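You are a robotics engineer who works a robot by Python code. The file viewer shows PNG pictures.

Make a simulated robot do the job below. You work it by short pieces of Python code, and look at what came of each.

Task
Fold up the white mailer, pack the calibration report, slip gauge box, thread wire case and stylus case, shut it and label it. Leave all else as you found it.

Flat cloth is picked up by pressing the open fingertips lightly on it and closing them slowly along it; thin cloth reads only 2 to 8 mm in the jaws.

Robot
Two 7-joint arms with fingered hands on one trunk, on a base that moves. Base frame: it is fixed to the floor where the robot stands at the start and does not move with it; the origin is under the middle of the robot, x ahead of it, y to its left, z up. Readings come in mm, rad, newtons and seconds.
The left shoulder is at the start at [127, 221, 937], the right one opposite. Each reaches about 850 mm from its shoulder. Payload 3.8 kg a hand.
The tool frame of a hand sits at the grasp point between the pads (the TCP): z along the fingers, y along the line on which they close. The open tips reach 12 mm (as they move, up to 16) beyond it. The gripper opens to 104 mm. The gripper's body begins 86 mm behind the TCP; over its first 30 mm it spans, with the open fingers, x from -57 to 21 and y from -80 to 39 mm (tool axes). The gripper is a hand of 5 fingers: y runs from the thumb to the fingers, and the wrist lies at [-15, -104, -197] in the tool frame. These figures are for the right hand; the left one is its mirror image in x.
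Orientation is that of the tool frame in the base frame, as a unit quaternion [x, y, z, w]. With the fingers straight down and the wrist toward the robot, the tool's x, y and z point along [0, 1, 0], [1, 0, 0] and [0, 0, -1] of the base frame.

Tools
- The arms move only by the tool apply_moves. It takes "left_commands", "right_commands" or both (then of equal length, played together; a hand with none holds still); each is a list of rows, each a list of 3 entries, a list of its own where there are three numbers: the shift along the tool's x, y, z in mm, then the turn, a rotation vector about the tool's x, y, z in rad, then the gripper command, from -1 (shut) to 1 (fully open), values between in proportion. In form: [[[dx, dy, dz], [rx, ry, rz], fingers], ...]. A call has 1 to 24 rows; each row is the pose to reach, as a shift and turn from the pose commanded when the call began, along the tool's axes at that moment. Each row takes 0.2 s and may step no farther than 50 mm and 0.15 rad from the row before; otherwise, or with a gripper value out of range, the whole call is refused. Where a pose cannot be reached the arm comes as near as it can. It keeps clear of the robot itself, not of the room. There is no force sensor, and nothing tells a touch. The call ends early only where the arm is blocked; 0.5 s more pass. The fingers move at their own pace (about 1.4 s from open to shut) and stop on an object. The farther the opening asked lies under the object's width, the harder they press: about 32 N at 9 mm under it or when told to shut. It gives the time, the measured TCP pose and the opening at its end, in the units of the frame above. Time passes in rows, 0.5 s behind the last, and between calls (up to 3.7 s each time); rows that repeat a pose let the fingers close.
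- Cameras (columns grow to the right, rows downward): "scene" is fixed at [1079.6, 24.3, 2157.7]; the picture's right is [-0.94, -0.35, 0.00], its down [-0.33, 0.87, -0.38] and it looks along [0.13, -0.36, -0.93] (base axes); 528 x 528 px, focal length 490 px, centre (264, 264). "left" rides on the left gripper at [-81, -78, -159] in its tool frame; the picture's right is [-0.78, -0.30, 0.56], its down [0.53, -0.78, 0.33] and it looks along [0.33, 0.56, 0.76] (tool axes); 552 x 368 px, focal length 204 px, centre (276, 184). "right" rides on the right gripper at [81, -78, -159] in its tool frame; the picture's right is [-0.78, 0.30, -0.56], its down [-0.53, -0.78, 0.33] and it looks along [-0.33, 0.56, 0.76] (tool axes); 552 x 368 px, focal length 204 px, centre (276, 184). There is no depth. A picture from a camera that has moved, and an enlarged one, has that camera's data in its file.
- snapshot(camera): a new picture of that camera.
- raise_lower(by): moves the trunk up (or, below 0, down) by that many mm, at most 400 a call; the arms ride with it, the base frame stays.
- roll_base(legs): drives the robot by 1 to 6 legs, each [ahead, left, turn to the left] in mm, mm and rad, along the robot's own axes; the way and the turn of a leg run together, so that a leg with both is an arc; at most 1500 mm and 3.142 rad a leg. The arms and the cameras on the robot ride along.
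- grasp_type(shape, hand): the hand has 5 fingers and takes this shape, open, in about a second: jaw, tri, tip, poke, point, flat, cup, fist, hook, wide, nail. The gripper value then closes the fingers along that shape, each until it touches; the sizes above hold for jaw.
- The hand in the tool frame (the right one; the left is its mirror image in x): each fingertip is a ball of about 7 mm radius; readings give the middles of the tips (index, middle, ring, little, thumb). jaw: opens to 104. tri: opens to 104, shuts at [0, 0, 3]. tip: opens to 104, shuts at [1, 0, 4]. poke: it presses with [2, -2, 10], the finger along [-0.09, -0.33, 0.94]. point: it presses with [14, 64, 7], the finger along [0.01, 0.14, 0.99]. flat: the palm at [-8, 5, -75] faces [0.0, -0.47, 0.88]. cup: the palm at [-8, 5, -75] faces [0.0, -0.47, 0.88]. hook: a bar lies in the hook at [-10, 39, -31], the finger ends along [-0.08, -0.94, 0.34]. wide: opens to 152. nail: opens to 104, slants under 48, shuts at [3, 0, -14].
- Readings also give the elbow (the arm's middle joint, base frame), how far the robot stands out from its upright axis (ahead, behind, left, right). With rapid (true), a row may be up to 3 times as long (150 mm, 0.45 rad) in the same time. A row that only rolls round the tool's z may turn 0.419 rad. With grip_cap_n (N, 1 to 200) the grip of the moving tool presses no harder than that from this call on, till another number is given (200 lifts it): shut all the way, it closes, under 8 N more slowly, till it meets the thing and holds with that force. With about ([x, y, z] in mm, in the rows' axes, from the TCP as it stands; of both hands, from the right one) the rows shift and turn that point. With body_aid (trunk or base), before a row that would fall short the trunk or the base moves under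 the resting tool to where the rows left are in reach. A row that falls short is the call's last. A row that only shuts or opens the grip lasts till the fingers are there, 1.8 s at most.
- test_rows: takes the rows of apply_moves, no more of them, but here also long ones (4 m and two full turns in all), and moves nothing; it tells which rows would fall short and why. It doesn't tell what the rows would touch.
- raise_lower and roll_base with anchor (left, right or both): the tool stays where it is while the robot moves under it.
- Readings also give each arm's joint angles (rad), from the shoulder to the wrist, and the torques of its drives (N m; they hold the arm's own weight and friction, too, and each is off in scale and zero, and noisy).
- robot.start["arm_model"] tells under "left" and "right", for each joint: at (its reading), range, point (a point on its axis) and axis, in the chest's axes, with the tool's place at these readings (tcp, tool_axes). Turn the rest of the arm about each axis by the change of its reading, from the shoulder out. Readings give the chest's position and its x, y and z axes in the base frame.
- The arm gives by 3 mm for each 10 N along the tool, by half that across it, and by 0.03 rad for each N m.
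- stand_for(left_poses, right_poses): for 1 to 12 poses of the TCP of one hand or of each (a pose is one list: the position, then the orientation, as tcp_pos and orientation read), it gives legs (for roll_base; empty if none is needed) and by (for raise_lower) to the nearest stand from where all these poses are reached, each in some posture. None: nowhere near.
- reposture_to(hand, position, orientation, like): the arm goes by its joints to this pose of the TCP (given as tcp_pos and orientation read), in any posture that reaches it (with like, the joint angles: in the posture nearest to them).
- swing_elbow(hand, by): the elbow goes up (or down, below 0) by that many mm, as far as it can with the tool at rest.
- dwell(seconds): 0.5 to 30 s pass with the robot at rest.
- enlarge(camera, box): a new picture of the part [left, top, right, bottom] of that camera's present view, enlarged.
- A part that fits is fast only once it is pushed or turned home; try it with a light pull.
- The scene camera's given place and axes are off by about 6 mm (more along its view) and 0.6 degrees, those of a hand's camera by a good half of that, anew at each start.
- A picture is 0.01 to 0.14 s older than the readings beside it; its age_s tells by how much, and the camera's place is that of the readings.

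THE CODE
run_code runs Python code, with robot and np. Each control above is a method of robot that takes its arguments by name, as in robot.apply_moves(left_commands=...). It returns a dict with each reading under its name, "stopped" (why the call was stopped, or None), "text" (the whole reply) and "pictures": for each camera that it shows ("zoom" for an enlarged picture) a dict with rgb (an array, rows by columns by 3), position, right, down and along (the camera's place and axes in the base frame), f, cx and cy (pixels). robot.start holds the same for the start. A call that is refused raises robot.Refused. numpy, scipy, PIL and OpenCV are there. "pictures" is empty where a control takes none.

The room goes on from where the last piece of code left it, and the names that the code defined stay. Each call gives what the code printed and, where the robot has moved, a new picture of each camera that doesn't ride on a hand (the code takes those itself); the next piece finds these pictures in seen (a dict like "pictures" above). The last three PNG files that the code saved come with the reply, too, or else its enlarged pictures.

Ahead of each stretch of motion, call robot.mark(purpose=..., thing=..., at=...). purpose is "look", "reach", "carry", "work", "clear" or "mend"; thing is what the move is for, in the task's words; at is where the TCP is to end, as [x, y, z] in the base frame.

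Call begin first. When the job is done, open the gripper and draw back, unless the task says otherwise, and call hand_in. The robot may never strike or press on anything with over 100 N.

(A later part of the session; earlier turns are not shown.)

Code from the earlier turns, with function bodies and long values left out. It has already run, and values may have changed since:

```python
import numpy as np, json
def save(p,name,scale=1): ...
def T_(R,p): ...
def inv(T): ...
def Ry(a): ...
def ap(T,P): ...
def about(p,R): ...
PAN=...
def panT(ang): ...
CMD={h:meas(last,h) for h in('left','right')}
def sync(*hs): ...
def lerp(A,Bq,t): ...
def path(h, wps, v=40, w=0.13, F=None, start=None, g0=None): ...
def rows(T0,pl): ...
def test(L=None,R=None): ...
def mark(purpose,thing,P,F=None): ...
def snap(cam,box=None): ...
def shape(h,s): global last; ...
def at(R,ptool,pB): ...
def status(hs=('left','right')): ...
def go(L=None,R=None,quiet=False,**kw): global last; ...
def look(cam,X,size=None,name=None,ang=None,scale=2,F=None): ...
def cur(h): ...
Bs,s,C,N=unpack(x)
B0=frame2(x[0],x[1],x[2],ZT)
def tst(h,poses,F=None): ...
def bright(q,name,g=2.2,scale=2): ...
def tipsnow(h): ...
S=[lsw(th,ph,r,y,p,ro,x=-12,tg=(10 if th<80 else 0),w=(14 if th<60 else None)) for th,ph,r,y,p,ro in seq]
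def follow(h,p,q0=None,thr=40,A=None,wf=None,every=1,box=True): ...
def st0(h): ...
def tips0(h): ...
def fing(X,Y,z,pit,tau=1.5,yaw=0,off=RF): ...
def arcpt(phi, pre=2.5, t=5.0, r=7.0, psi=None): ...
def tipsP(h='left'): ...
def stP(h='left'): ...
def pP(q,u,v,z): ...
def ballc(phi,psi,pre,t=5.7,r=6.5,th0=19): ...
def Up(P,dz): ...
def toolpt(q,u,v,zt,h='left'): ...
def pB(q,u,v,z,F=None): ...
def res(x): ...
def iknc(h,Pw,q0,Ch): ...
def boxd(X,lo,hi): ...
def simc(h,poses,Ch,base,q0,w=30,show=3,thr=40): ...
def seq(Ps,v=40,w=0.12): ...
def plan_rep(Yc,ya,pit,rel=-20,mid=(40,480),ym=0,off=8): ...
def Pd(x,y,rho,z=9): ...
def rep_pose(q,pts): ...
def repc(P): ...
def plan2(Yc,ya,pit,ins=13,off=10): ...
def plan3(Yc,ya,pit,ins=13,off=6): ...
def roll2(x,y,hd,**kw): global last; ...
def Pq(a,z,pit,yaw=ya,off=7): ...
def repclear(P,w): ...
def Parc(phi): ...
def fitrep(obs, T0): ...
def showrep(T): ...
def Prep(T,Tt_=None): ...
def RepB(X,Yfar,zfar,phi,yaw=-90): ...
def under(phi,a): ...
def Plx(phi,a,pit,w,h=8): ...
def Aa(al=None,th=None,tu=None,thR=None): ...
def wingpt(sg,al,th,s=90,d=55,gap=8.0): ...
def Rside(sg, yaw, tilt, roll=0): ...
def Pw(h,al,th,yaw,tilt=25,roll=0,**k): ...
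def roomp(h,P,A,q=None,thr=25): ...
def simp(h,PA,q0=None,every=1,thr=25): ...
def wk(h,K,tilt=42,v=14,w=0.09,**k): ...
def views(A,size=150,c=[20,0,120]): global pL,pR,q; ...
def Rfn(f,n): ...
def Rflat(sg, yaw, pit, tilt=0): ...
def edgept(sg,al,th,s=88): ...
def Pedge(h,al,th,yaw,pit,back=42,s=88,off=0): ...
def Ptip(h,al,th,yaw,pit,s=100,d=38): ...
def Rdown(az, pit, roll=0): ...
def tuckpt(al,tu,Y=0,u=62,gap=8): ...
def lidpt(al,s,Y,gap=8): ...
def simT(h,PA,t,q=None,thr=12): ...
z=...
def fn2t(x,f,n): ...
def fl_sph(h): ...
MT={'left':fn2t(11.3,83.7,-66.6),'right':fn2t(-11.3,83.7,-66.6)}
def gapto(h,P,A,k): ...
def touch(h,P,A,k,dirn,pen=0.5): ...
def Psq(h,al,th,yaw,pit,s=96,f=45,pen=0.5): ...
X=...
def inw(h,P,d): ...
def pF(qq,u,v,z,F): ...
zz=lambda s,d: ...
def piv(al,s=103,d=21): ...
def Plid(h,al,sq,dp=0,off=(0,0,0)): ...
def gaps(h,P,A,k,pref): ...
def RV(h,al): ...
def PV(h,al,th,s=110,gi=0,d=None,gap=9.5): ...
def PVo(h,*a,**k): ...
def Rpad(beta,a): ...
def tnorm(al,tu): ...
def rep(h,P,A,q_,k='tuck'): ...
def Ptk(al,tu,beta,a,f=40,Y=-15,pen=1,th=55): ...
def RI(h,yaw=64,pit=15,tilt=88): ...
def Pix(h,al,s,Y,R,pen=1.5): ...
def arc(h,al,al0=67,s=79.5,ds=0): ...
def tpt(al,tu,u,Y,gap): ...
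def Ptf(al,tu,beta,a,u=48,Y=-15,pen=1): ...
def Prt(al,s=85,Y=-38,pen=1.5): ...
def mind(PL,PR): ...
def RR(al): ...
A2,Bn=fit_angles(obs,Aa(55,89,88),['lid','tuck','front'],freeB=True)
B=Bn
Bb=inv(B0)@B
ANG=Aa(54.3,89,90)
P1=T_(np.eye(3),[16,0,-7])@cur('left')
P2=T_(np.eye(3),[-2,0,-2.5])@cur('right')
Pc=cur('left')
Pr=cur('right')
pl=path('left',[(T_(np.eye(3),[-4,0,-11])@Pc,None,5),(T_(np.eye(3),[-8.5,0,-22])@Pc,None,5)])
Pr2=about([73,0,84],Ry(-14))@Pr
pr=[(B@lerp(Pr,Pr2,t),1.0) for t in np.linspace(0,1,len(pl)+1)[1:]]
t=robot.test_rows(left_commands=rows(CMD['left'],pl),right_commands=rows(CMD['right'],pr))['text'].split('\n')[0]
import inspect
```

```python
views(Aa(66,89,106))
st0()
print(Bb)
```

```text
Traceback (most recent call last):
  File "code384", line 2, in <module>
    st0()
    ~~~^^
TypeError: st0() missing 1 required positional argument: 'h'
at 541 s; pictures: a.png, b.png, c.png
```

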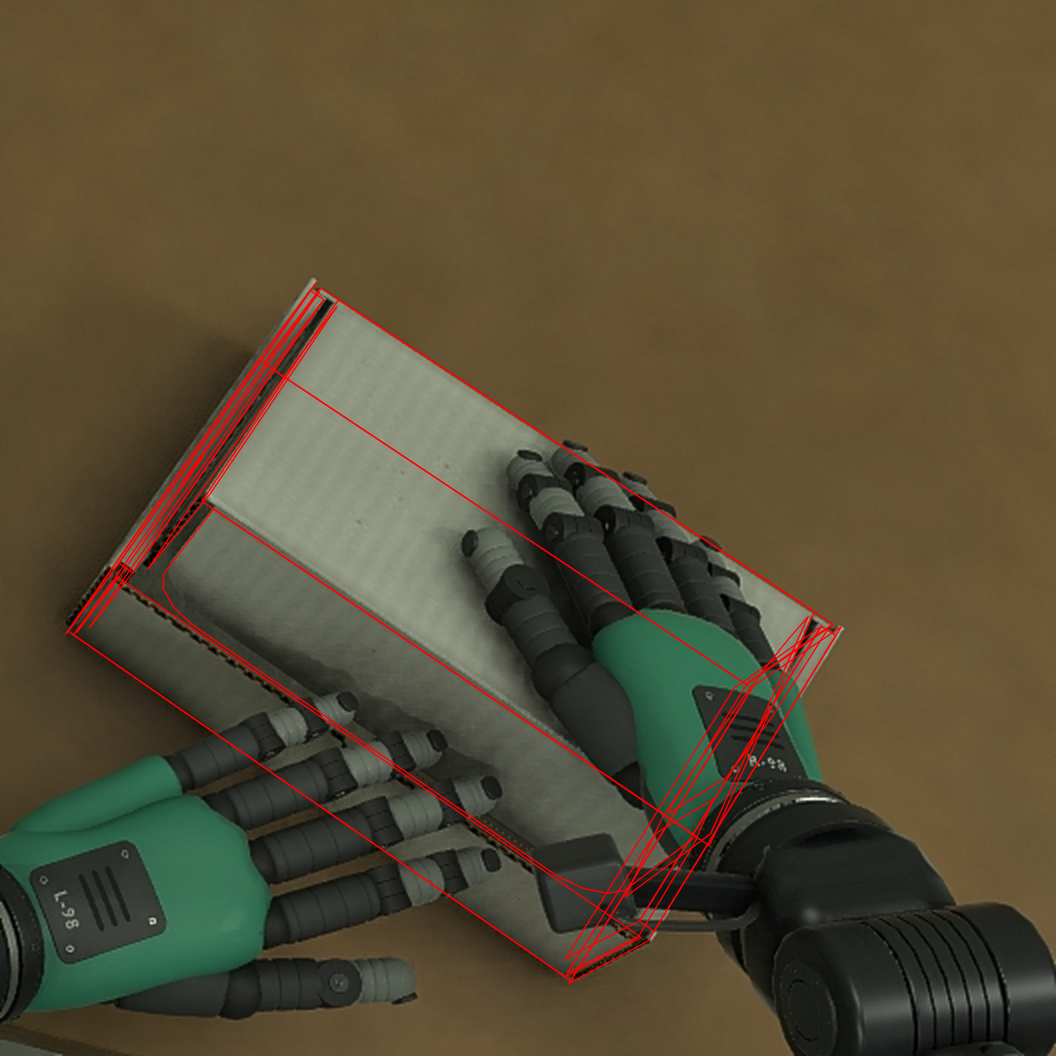

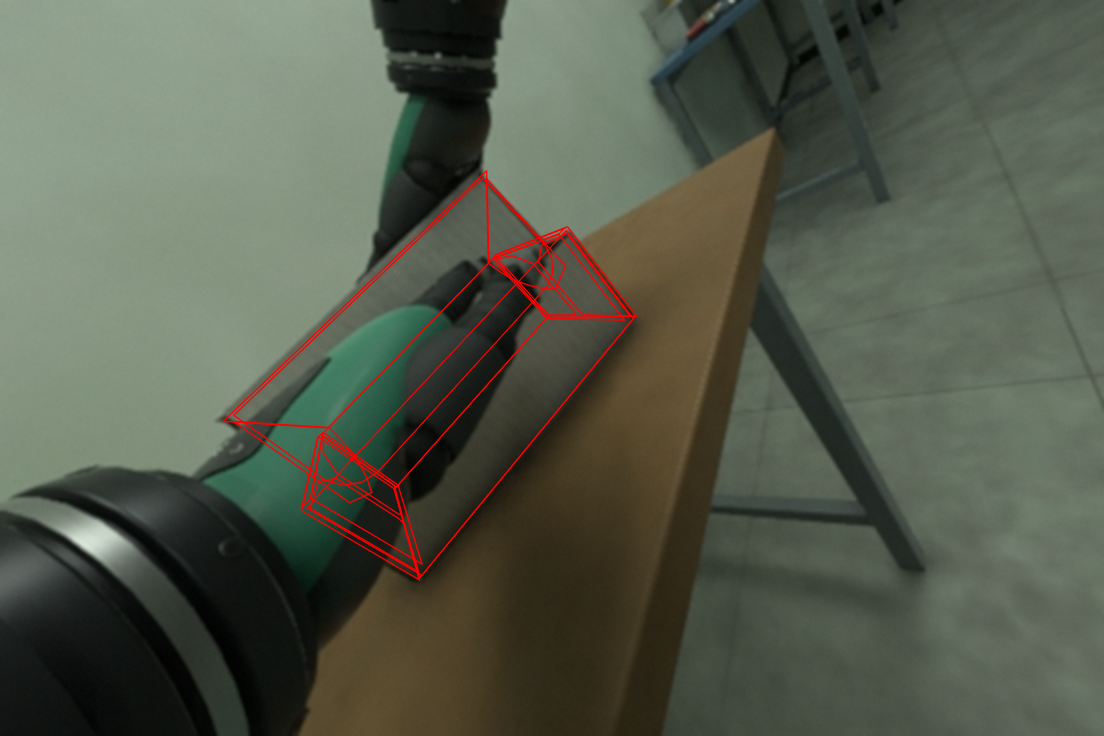

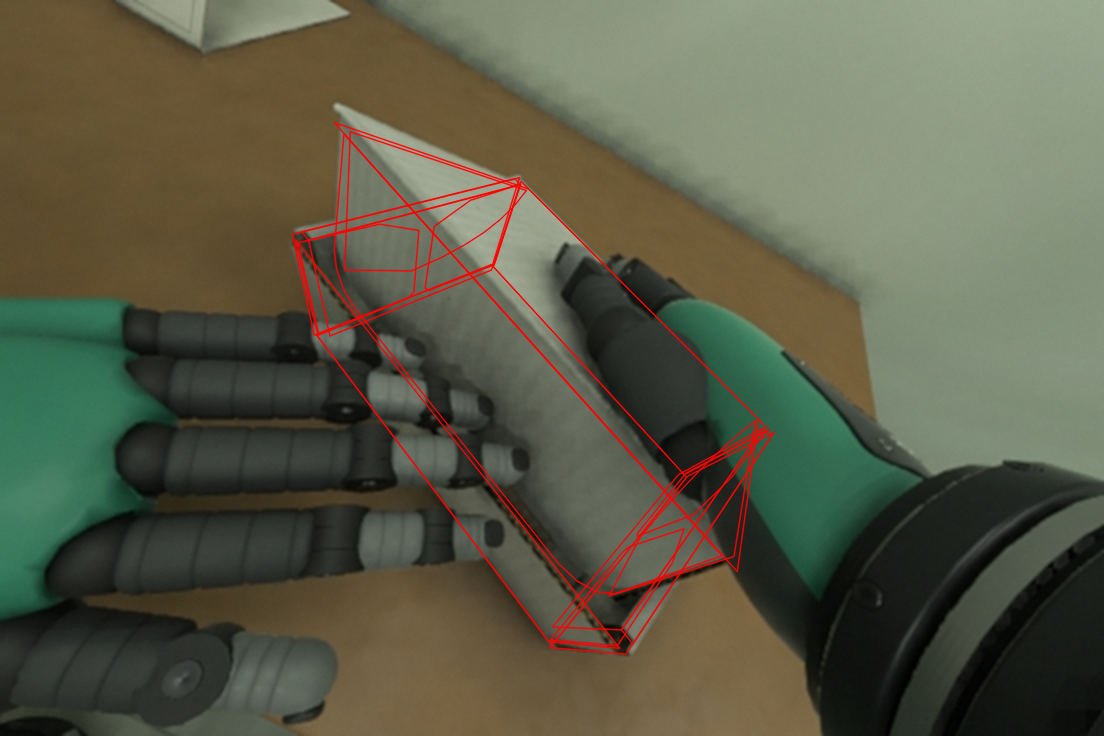

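```python
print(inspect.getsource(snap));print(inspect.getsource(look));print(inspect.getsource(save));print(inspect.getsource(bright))
z=robot.enlarge(camera='right',box=[130,40,400,340])['pictures']['zoom'];save(bright(z['rgb']),'a.png')
q=look('scene',[-60,0,100],size=100,name='b.png',scale=2)
status()
print(ap(panT(Aa(66,89,106))['tuck'],[[293,0,0],[293+70,0,0],[293+75,0,0]]),PAN['tuck'][3])
```

```text
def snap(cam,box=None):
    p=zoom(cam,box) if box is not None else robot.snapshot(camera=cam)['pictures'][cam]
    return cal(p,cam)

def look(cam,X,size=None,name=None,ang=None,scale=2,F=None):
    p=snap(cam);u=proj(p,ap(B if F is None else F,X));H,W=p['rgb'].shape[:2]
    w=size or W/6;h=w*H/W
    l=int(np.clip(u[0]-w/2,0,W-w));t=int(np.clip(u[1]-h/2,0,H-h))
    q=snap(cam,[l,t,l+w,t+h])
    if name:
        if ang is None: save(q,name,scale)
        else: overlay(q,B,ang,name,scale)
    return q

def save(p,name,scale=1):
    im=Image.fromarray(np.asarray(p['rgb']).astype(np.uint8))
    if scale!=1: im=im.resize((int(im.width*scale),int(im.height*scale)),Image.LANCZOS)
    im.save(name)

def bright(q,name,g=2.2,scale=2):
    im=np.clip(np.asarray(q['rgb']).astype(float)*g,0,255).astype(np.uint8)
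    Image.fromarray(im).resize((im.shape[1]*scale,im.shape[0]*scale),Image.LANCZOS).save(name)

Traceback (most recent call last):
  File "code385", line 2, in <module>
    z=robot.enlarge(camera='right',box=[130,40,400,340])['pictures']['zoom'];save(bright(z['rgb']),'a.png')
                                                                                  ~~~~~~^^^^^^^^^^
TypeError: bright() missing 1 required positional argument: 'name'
at 541 s; pictures: 1402_zoom.png
```

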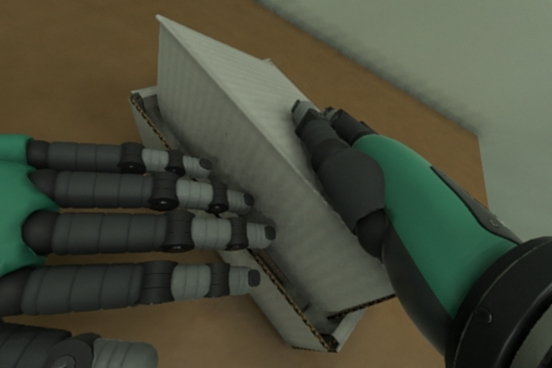

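```python
z=snap('right',[210,200,390,340]);bright(z,'a.png',1.8)
q=look('scene',[-60,0,100],size=100);bright(q,'b.png',1.6)
z=snap('right',[130,80,280,190]);bright(z,'c.png',1.8)
status()
print(ap(panT(Aa(66,89,106))['tuck'],[[293,0,0],[293+70,0,0],[293+75,0,0]]),PAN['tuck'][3])
```

```text
left tcpB [-146.45    4.9    34.6 ] lag [-0.4  -1.53  2.38] rot [-2.81 -9.95 -2.36] w 95.9 q [1.83, 1.05, -1.76, 2.18, 0.5, -0.55, 1.12] elb [-466.11  398.97  211.1 ]
   tipsB [[-93.4, -46.1, 102.8], [-70.9, -34.0, 102.3], [-67.3, -9.8, 101.0], [-74.9, 22.5, 102.2], [-146.0, -43.7, 103.1]] 
   tipsT [[-11.5, 96.4, -25.2], [11.2, 106.3, -19.2], [-39.5, 57.4, -46.9]] tau [11.65, -0.21, 7.75, -2.61, -0.25, -0.17, 0.07]
right tcpB [-36.25 -36.05  71.9 ] lag [1.29 0.17 4.84] rot [  4.56 -13.49  -1.41] w 0.2 q [2.25, 0.39, -2.13, 1.33, 2.11, -0.58, 0.36] elb [-347.79 -363.88  317.5 ]
   tipsB [[44.1, 13.5, 104.6], [62.7, 0.4, 94.8], [67.5, -22.4, 91.8], [60.5, -55.5, 95.4], [-3.5, 12.4, 132.2]] 
   tipsT [[11.6, 96.1, -24.8], [-11.0, 105.4, -20.5], [41.1, 55.6, -47.6]] tau [11.75, -1.26, 5.23, -1.39, 0.3, -0.3, 0.04]
[[-53.55   0.   140.79]
 [-64.09   0.    71.59]
 [-64.84   0.    66.65]] [(293, 97.5), (350, 97.5), (359, 94.5), (366, 87.5), (369, 78), (369, -78), (366, -87.5), (359, -94.5), (350, -97.5), (293, -97.5)]
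at 541 s; pictures: a.png, b.png, c.png
```

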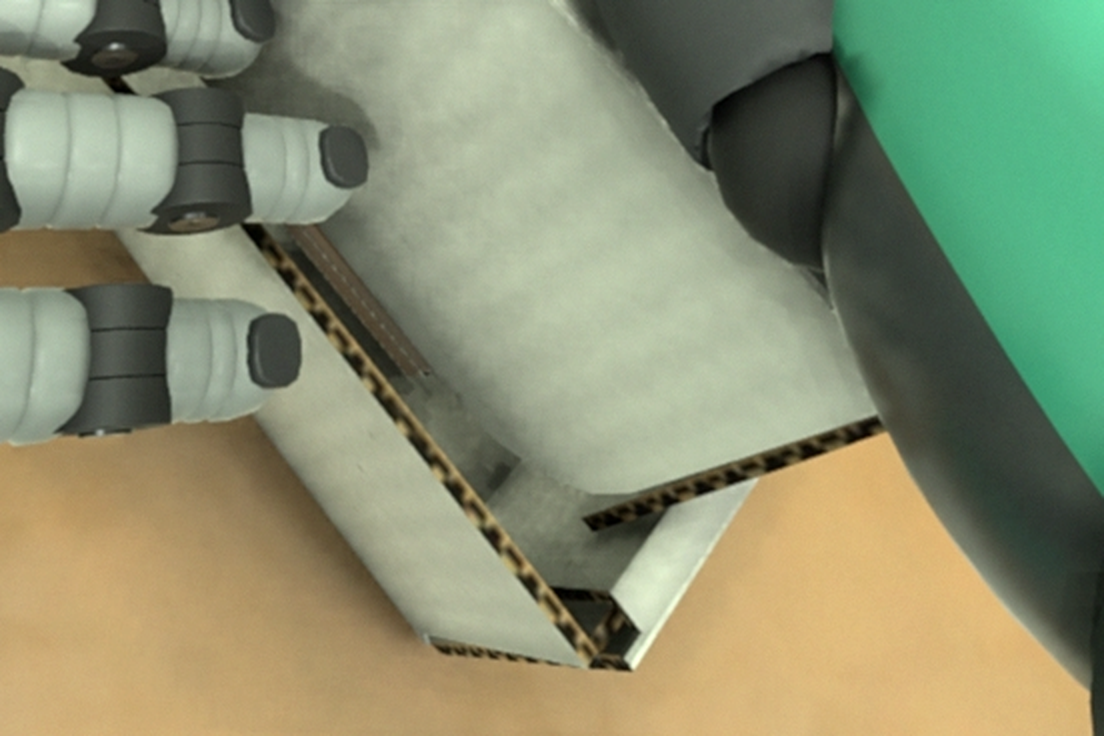

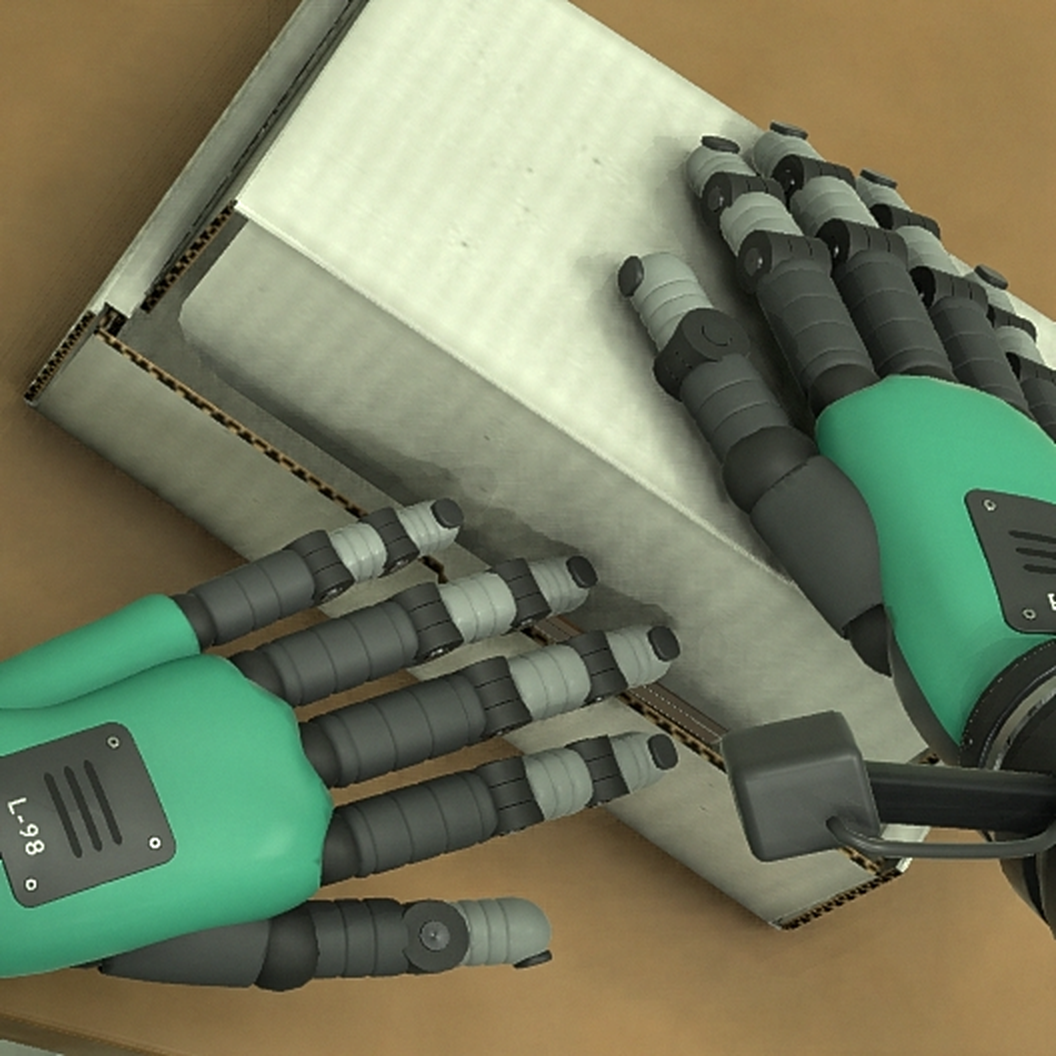

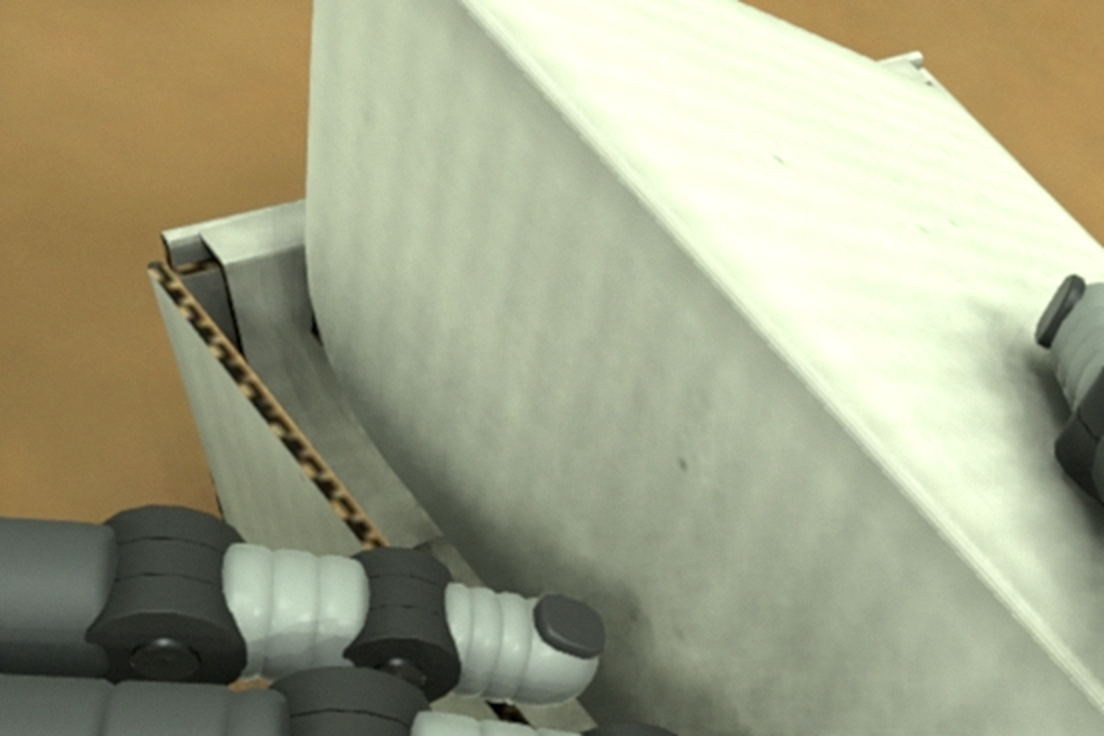

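```python
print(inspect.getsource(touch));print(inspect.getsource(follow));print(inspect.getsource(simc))
PL0=inv(B)@CMD['left'];PR0=inv(B)@CMD['right']
S,N=fl_sph('right');X=ap(PR0,S[:,:3])
for n,x,r in zip(N,X,S[:,3]):
    if 'cam' in n or 'thumb' in n or 'palm' in n: print(n,x.round(0),r)
def Plid(al,beta=-14,a=36,s=113,Y=35,pen=1.5):
    R=Rpad(beta,a);P=at(R,MT['left'],lidpt(al,s,Y,8));return touch('left',P,Aa(al,89,90+(90-al)*0.45),'lid',np.array([0,0,1.]),pen)
for al in(66,72,78,84,90):
    P=Plid(al);print(al,ap(P,MT['left']).round(1),roomp('left',P,Aa(al,89,90+(90-al)*.45)),'mind',mind(B@P,CMD['right']).round(0),tst('left',[(P,1)]))
```

```text
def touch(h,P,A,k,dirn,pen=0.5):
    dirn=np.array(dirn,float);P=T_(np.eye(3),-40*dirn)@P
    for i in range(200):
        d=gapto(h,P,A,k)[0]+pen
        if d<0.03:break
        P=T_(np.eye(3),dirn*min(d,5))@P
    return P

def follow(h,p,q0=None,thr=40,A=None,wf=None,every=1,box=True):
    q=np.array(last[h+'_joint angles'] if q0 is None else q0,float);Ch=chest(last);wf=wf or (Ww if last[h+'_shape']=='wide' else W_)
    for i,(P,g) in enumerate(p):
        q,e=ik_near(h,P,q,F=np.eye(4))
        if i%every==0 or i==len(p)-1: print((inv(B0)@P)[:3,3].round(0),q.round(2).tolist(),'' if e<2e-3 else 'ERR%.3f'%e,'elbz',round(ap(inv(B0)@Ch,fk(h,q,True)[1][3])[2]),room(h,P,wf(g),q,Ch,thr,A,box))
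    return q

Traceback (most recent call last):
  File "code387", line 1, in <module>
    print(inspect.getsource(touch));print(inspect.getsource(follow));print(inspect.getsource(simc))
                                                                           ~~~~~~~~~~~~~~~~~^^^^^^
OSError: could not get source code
at 541 s; pictures: none, as the robot has not moved
```

```python
PL0=inv(B)@CMD['left'];PR0=inv(B)@CMD['right']
S,N=fl_sph('right');X=ap(PR0,S[:,:3])
for n,x,r in zip(N,X,S[:,3]):
    if 'cam' in n or 'thumb' in n or 'palm' in n: print(n,x.round(0),r)
def Plid(al,beta=-14,a=36,s=113,Y=35,pen=1.5):
    R=Rpad(beta,a);P=at(R,MT['left'],lidpt(al,s,Y,8));return touch('left',P,Aa(al,89,90+(90-al)*0.45),'lid',np.array([0,0,-1.]),pen)
for al in(66,72,78,84,90):
    P=Plid(al);print(al,ap(P,MT['left']).round(1),roomp('left',P,Aa(al,89,90+(90-al)*.45)),'mind',mind(B@P,CMD['right']).round(0),tst('left',[(P,1)]))
```

```text
palm [-18. -48. 154.] 17.0
palm [-37. -62. 162.] 17.0
palm [-56. -75. 171.] 17.0
palm [-76. -92. 186.] 17.0
palm [ -7. -67. 147.] 17.0
palm [-26. -81. 156.] 17.0
palm [-45. -94. 164.] 17.0
palm [ -65. -111.  180.] 17.0
palm [  4. -86. 141.] 17.0
palm [ -15. -100.  149.] 17.0
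palm [ -34. -113.  158.] 17.0
palm [ -54. -130.  173.] 17.0
cam [-129.  -49.  239.] 24.0
cam [-120.  -79.  235.] 14.0
66 [-26.4  35.  143.4] ['lid:ixD* -1,ixD -1', 'tuck:ixD 2,ixD 2', 'wingL:liM 5,liM 5'] mind 20.0 every row is in reach
72 [-31.6  35.  130.1] ['lid:ixD* -1,liD* -1', 'tuck:ixD 2,ixD* 2', 'wingL:liM 5,liM 5'] mind 20.0 every row is in reach
78 [-35.6  35.  118.7] ['lid:riD* -1,liD* -1', 'tuck:ixD* 4,ixD 4', 'wingL:liD 6,liD 6'] mind 24.0 every row is in reach
84 [-38.4  35.  107.7] ['front:ixD* 24,ixD 25', 'lid:riD* -1,liD* -1', 'tuck:ixD* 7,ixD 7', 'wingL:liD 7,liD 8', 'sideL:liD 24,liD* 24', 'inL:liD* 18,liD 18'] mind 30.0 every row is in reach
90 [-40.   35.   96.4] ['front:ixD 14,ixD* 14', 'lid:riD* -1,riD -0', 'tuck:ixD* 10,ixD 10', 'wingL:liD 8,liD* 8', 'sideL:liM 16,liM 16', 'inL:liD 10,liD 10'] mind 37.0 every row is in reach
at 541 s; pictures: scene
```

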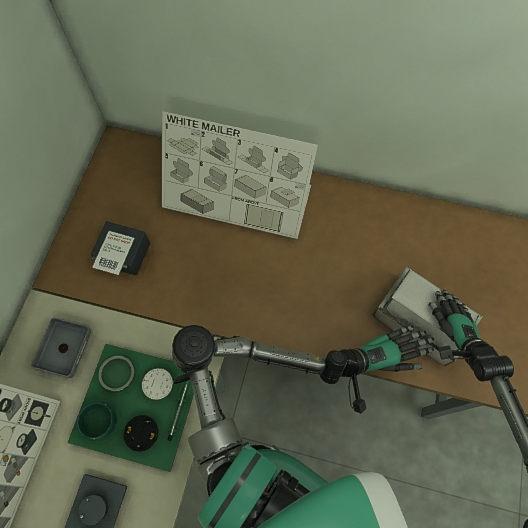

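```python
def PM(beta,p,a=36): return at(Rpad(beta,a),MT['left'],p)
wps=[(PM(0,[-84,-26,110]),1,14),(PM(-6,[-86,10,146]),1,32),(PM(-12,[-68,32,164]),1,30),(Plid(66,Y=40,pen=-8),1,24),(Plid(68,Y=40),1,8),(Plid(76,Y=40),1,7)]
pl=path('left',wps)
for P,g in pl:
    Pb=inv(B)@P;print(ap(Pb,MT['left']).round(0),roomp('left',Pb,Aa(66,89,101),thr=14),mind(P,CMD['right']).round(0))
test(pl)
```

```text
[-80. -28. 107.] ['front:riD* 13', 'tuck:riD* 3,riD 5'] 43.0
[-85. -14. 122.] ['tuck:riD* 10,riD 13'] 39.0
[-86.   5. 141.] [] 42.0
[-76.  22. 156.] ['lid:riD* 12', 'tuck:riD* 12'] 45.0
[-58.  34. 162.] ['lid:riD* 7,riD 8', 'tuck:riD* 9,riD 11'] 43.0
[-35.  38. 156.] ['lid:liD* 9,ixD* 9', 'tuck:ixD* 11,liD 12', 'wingL:liD 13,liD 13'] 32.0
[-27.  40. 149.] ['lid:ixD* 3,ixD 4', 'tuck:ixD* 6,ixD 7', 'wingL:liD 9,liD 9'] 27.0
[-28.  40. 142.] ['lid:ixD* -4,ixD -3', 'tuck:ixD -1,ixD* -0', 'wingL:liD 2,liM 2'] 24.0
[-30.  40. 135.] ['lid:liD -8,liD -8', 'tuck:ixD -7,ixD -6', 'wingL:liM -5,liM -5'] 23.0
[-32.  40. 129.] ['lid:riM -9,miM -8', 'tuck:riM -8,miM -8', 'wingL:liM -8,liM -7'] 24.0
[-34.  40. 122.] ['lid:riM -2,miM -2', 'tuck:riM -10,miM -9', 'wingL:liM -7,liM -7'] 26.0
11 rows: every row is in reach
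left fingertips at the last pose, as now bent (base frame): [[832.0, -427.0, 979.0], [837.0, -452.0, 972.0], [859.0, -462.0, 970.0], [892.0, -465.0, 973.0], [850.0, -380.0, 992.0]]
at 541 s; pictures: scene
```

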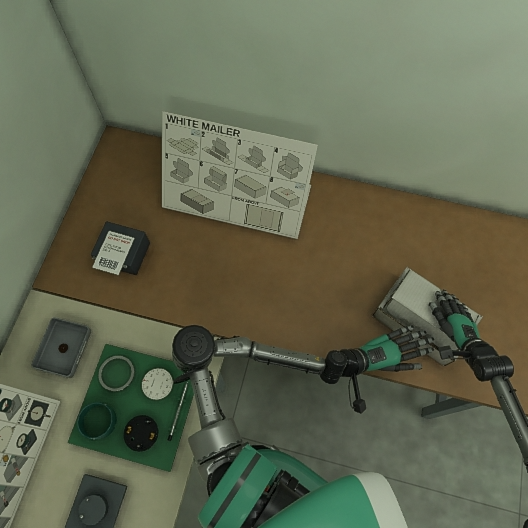

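```python
wps=[(PM(0,[-86,-26,112]),1,14),(PM(-6,[-90,10,152]),1,32),(PM(-12,[-70,32,172]),1,30),(Plid(66,Y=40,pen=-14),1,24),(Plid(66,Y=40),1,10),(Plid(76,Y=40),1,7)]
pl=path('left',wps)
mark('work','mailer lid',wps[-1][0]);go(pl)
status(['right']);views(Aa(76,89,95))
```

```text
left tcpB [-120.34   78.98   77.1 ] lag [ 2.26 -1.06  1.38] rot [-7.02 -5.77  1.73] w 0.1 q [2.07, 1.11, -1.83, 1.93, 1.6, -0.56, 0.27] elb [-483.88  408.61  247.9 ]
   tipsB [[-52.7, 25.9, 131.3], [-32.3, 38.0, 125.1], [-26.7, 61.4, 123.1], [-33.2, 94.4, 125.2], [-104.1, 30.7, 143.9]] 
   tipsT [[-12.2, 97.6, -25.4], [10.1, 106.0, -19.7], [-39.5, 57.4, -46.9]] tau [11.78, -2.26, 7.98, -2.21, 0.12, 0.14, -0.06]
right tcpB [-36.62 -36.58  70.7 ] lag [ 0.93 -0.35  3.64] rot [  3.51 -11.72  -1.35] w 0.2 q [2.24, 0.39, -2.13, 1.32, 2.11, -0.58, 0.35] elb [-346.69 -365.12  320.1 ]
   tipsB [[43.5, 13.5, 103.0], [63.0, 0.4, 92.2], [65.9, -23.8, 89.8], [58.7, -55.2, 93.6], [-3.8, 11.9, 130.8]] 
   tipsT [[12.1, 96.1, -24.5], [-11.2, 106.1, -19.3], [41.1, 55.6, -47.6]] tau [12.61, -0.78, 5.44, -1.6, 0.24, -0.23, 0.05]
at 544 s; pictures: scene, a.png, b.png, c.png
```

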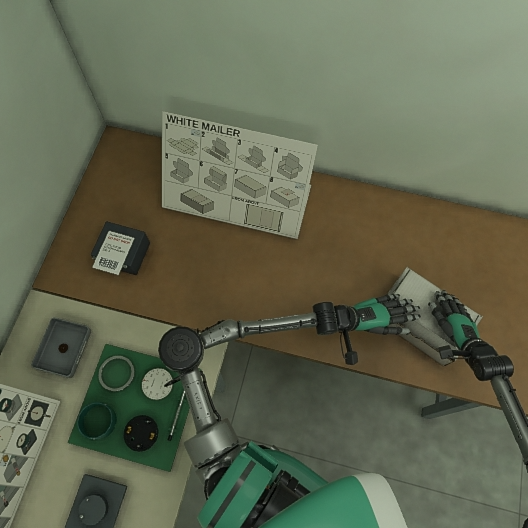

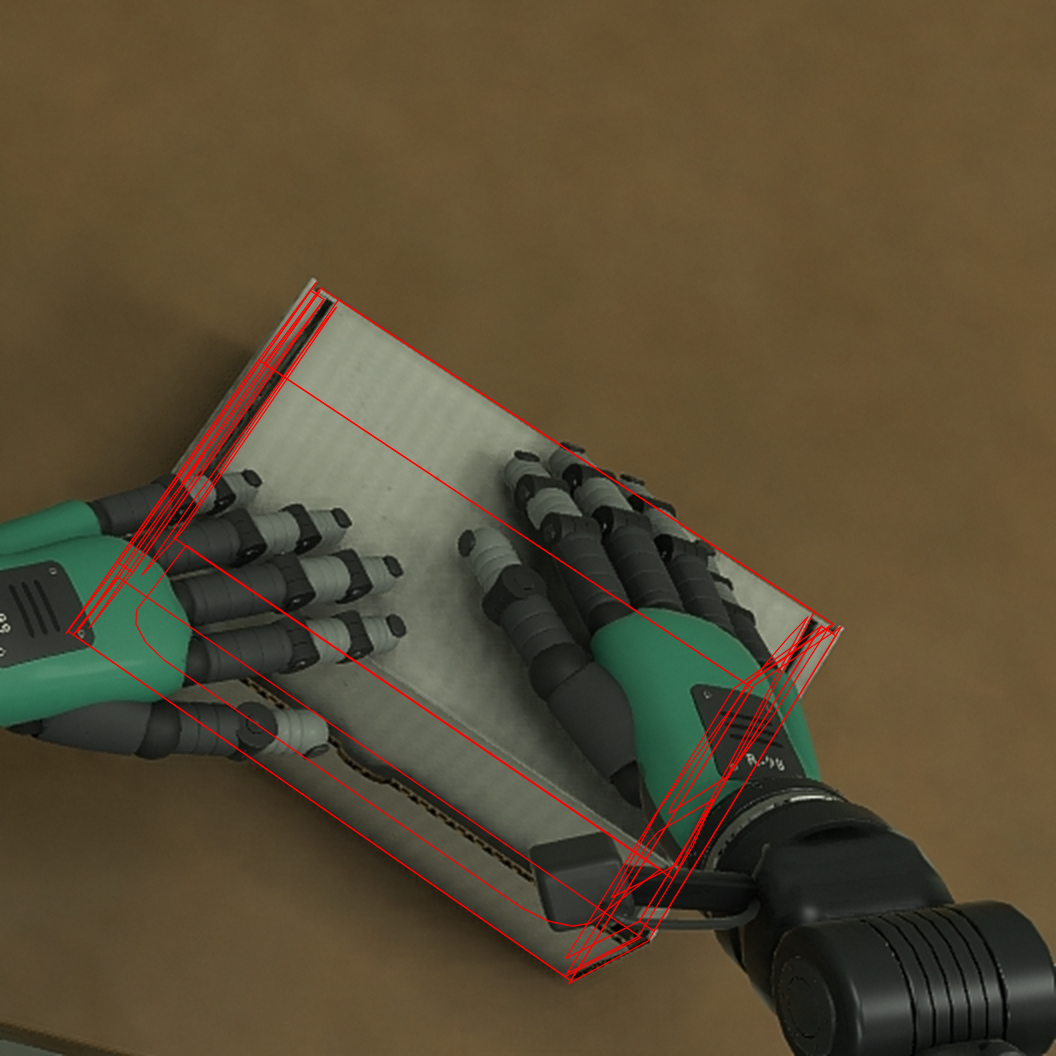

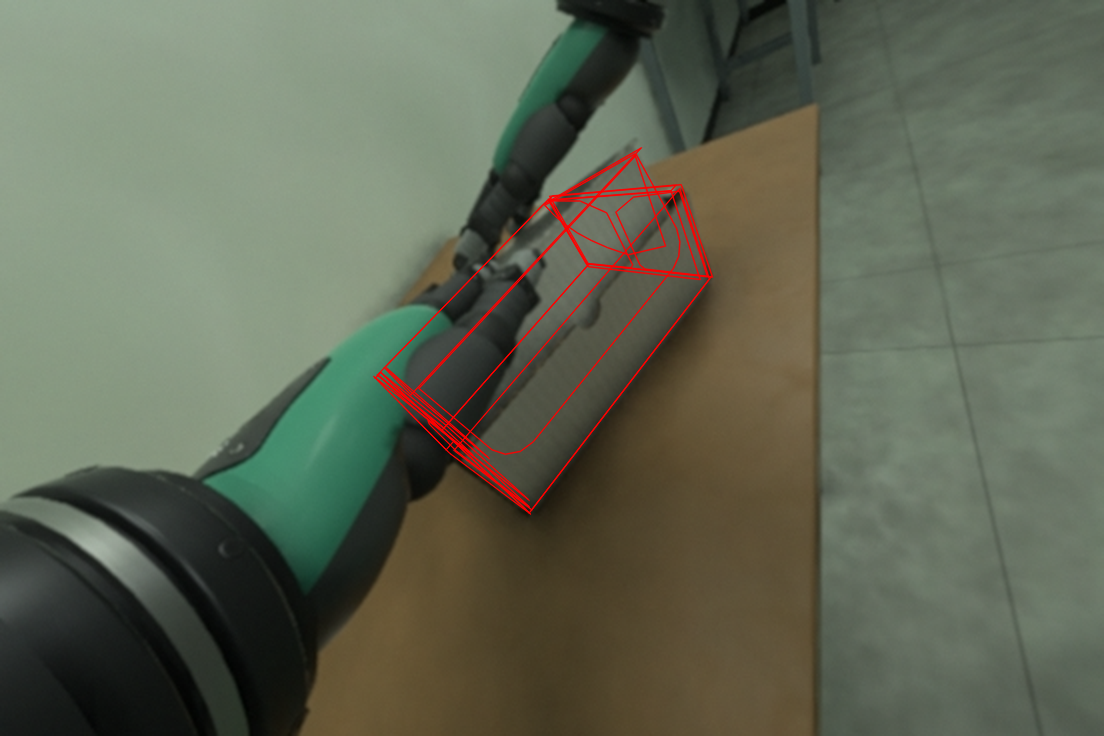

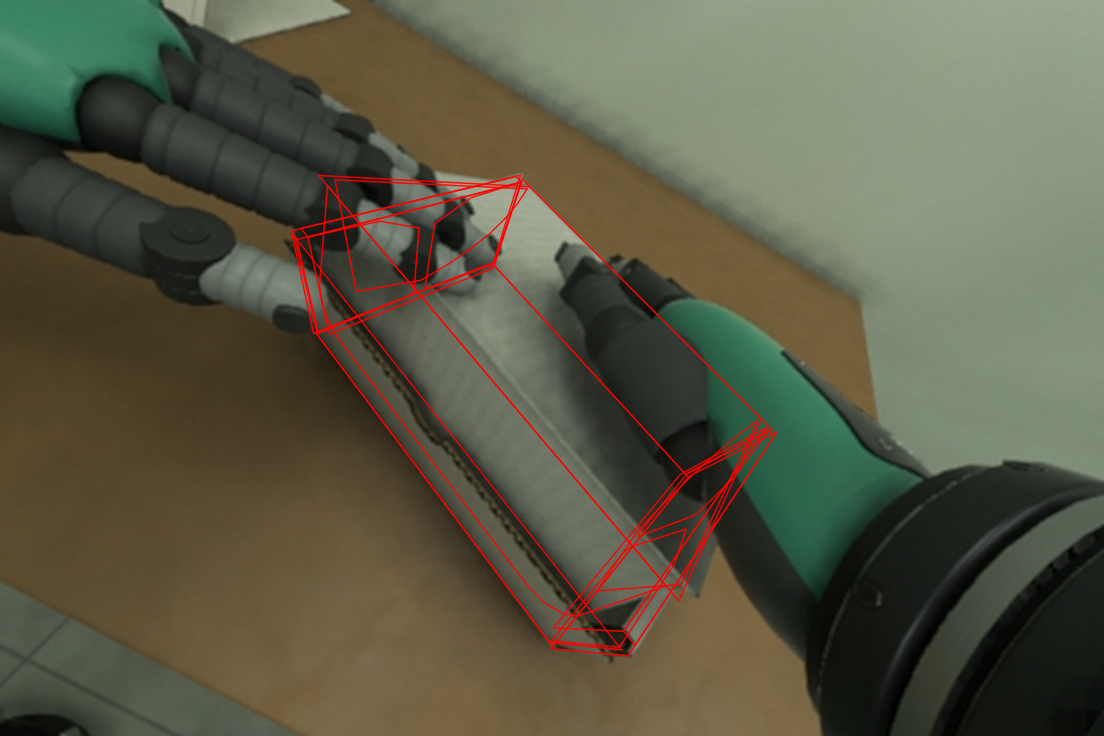

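```python
z=snap('right',[240,255,390,355]);bright(z,'a.png',1.8)
z=snap('left',[250,60,400,160]);bright(z,'b.png',2)
q=look('scene',[-60,-60,90],size=90);bright(q,'c.png',1.6)
print(ANG)
```

```text
{'front': 89, 'back': np.float64(89.34406758399106), 'lid': 54.3, 'earFL': 90, 'earBR': 90, 'earFR': 90, 'sideR': 90, 'spR': 90.0, 'inR': 90.0, 'tuck': 90, 'earBL': 90, 'sideL': 90, 'spL': 90, 'inL': 90, 'wingL': 89, 'wingR': 89}
at 544 s; pictures: a.png, b.png, c.png
```

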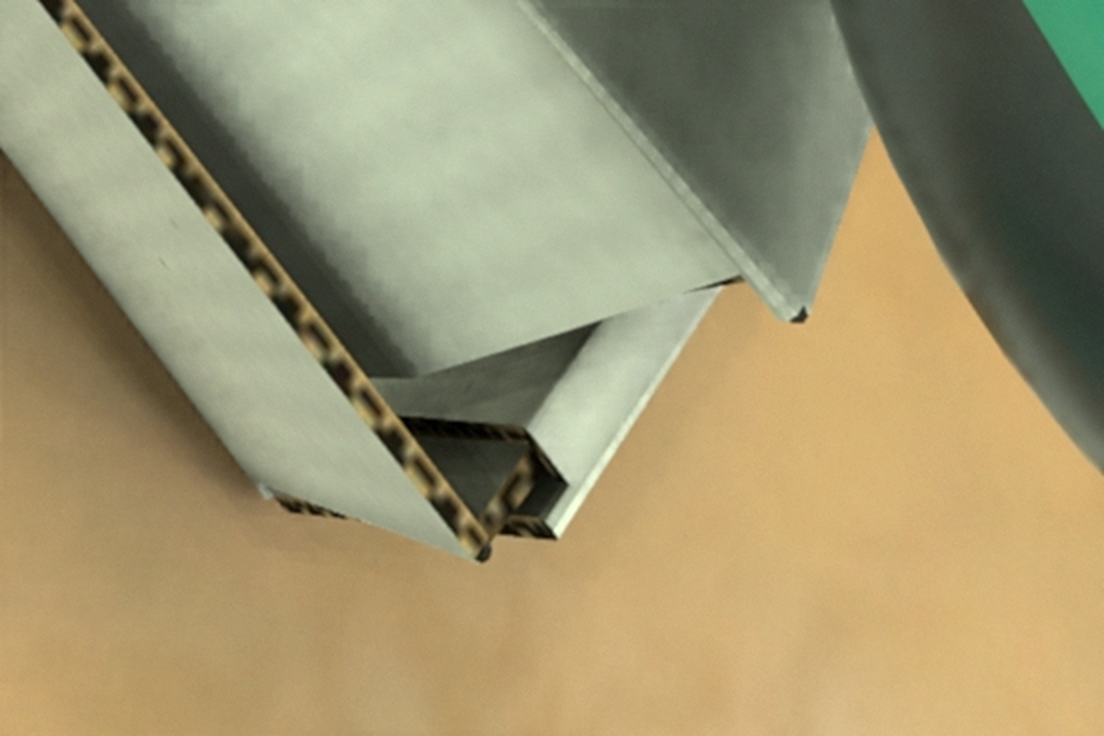

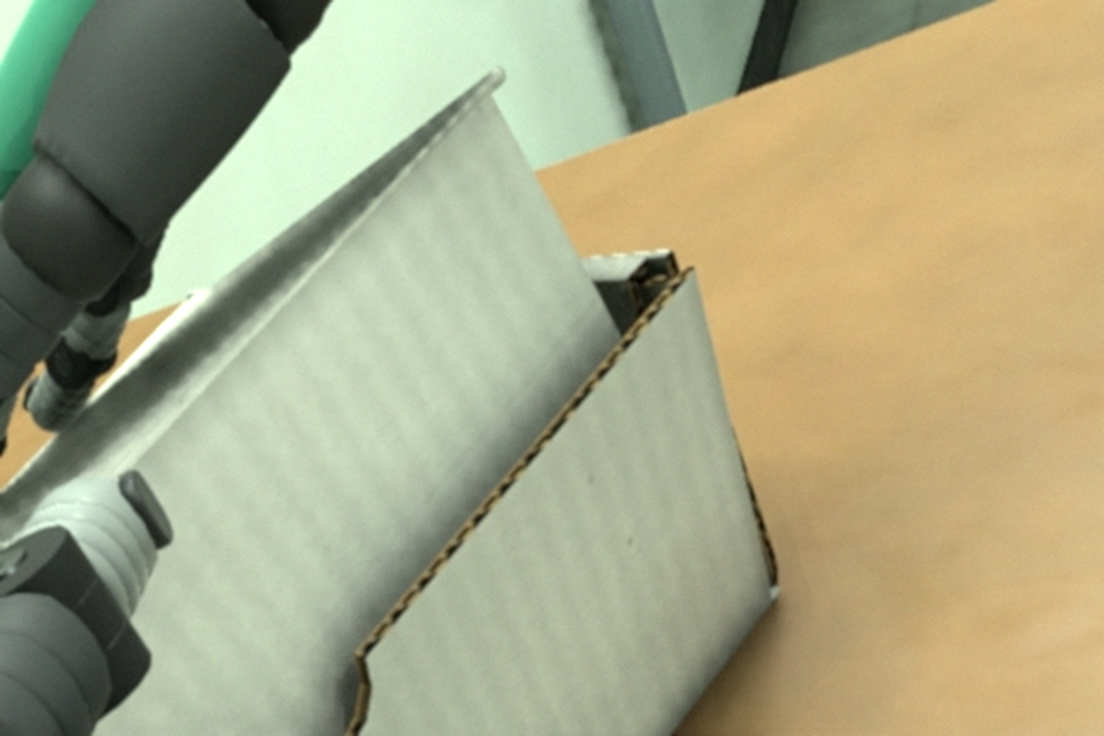

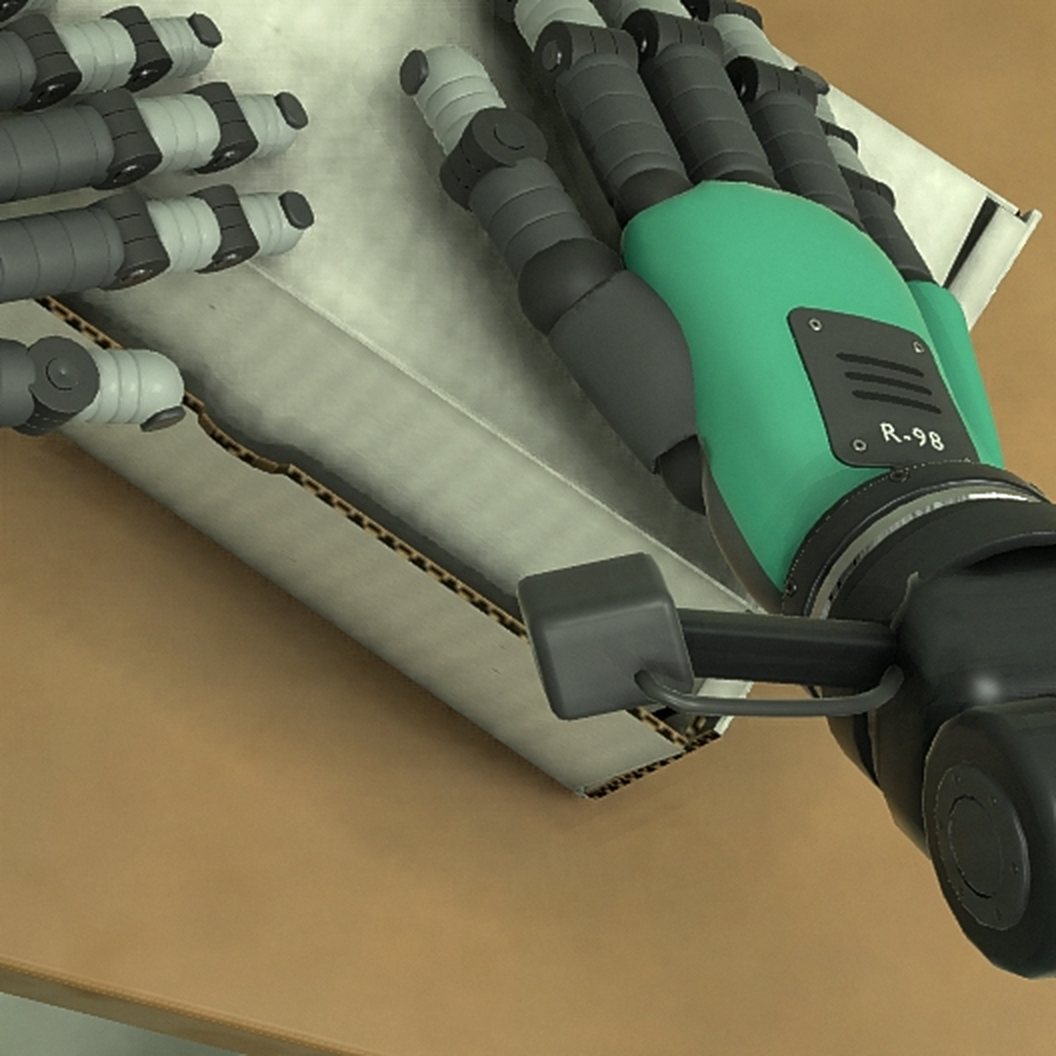

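```python
wps=[(Plid(83,Y=40),1,7),(Plid(90,Y=40,pen=3),1,6)]
pl=path('left',wps)
mark('work','mailer lid',wps[-1][0]);go(pl)
status(['right']);views(Aa(89,89,90))
```

```text
left tcpB [-127.12   80.41   48.7 ] lag [1.08 0.37 0.41] rot [-5.1  -8.21  0.39] w 96.0 q [2.07, 1.12, -1.89, 1.96, 1.53, -0.5, 0.31] elb [-487.41  409.96  246.  ]
   tipsB [[-60.8, 28.2, 101.2], [-38.6, 39.7, 97.2], [-34.0, 62.5, 97.0], [-40.0, 95.6, 97.1], [-111.1, 31.9, 115.4]] 
   tipsT [[-11.8, 95.7, -24.2], [10.8, 106.4, -20.1], [-39.5, 57.4, -46.9]] tau [10.55, -1.37, 7.63, -1.95, 0.01, 0.29, 0.03]
right tcpB [-37.02 -36.28  70.3 ] lag [ 0.53 -0.06  3.24] rot [  3.79 -11.66  -1.13] w 0.2 q [2.24, 0.39, -2.13, 1.33, 2.11, -0.58, 0.35] elb [-345.76 -364.74  315.9 ]
   tipsB [[43.1, 13.9, 102.6], [60.3, -0.1, 89.9], [65.7, -23.2, 88.8], [59.2, -54.1, 95.7], [-4.2, 12.2, 130.5]] 
   tipsT [[12.1, 96.1, -24.5], [-11.3, 103.6, -17.5], [41.1, 55.6, -47.6]] tau [12.9, -1.0, 6.22, -2.48, 0.25, -0.03, -0.02]
at 545 s; pictures: scene, a.png, b.png, c.png
```

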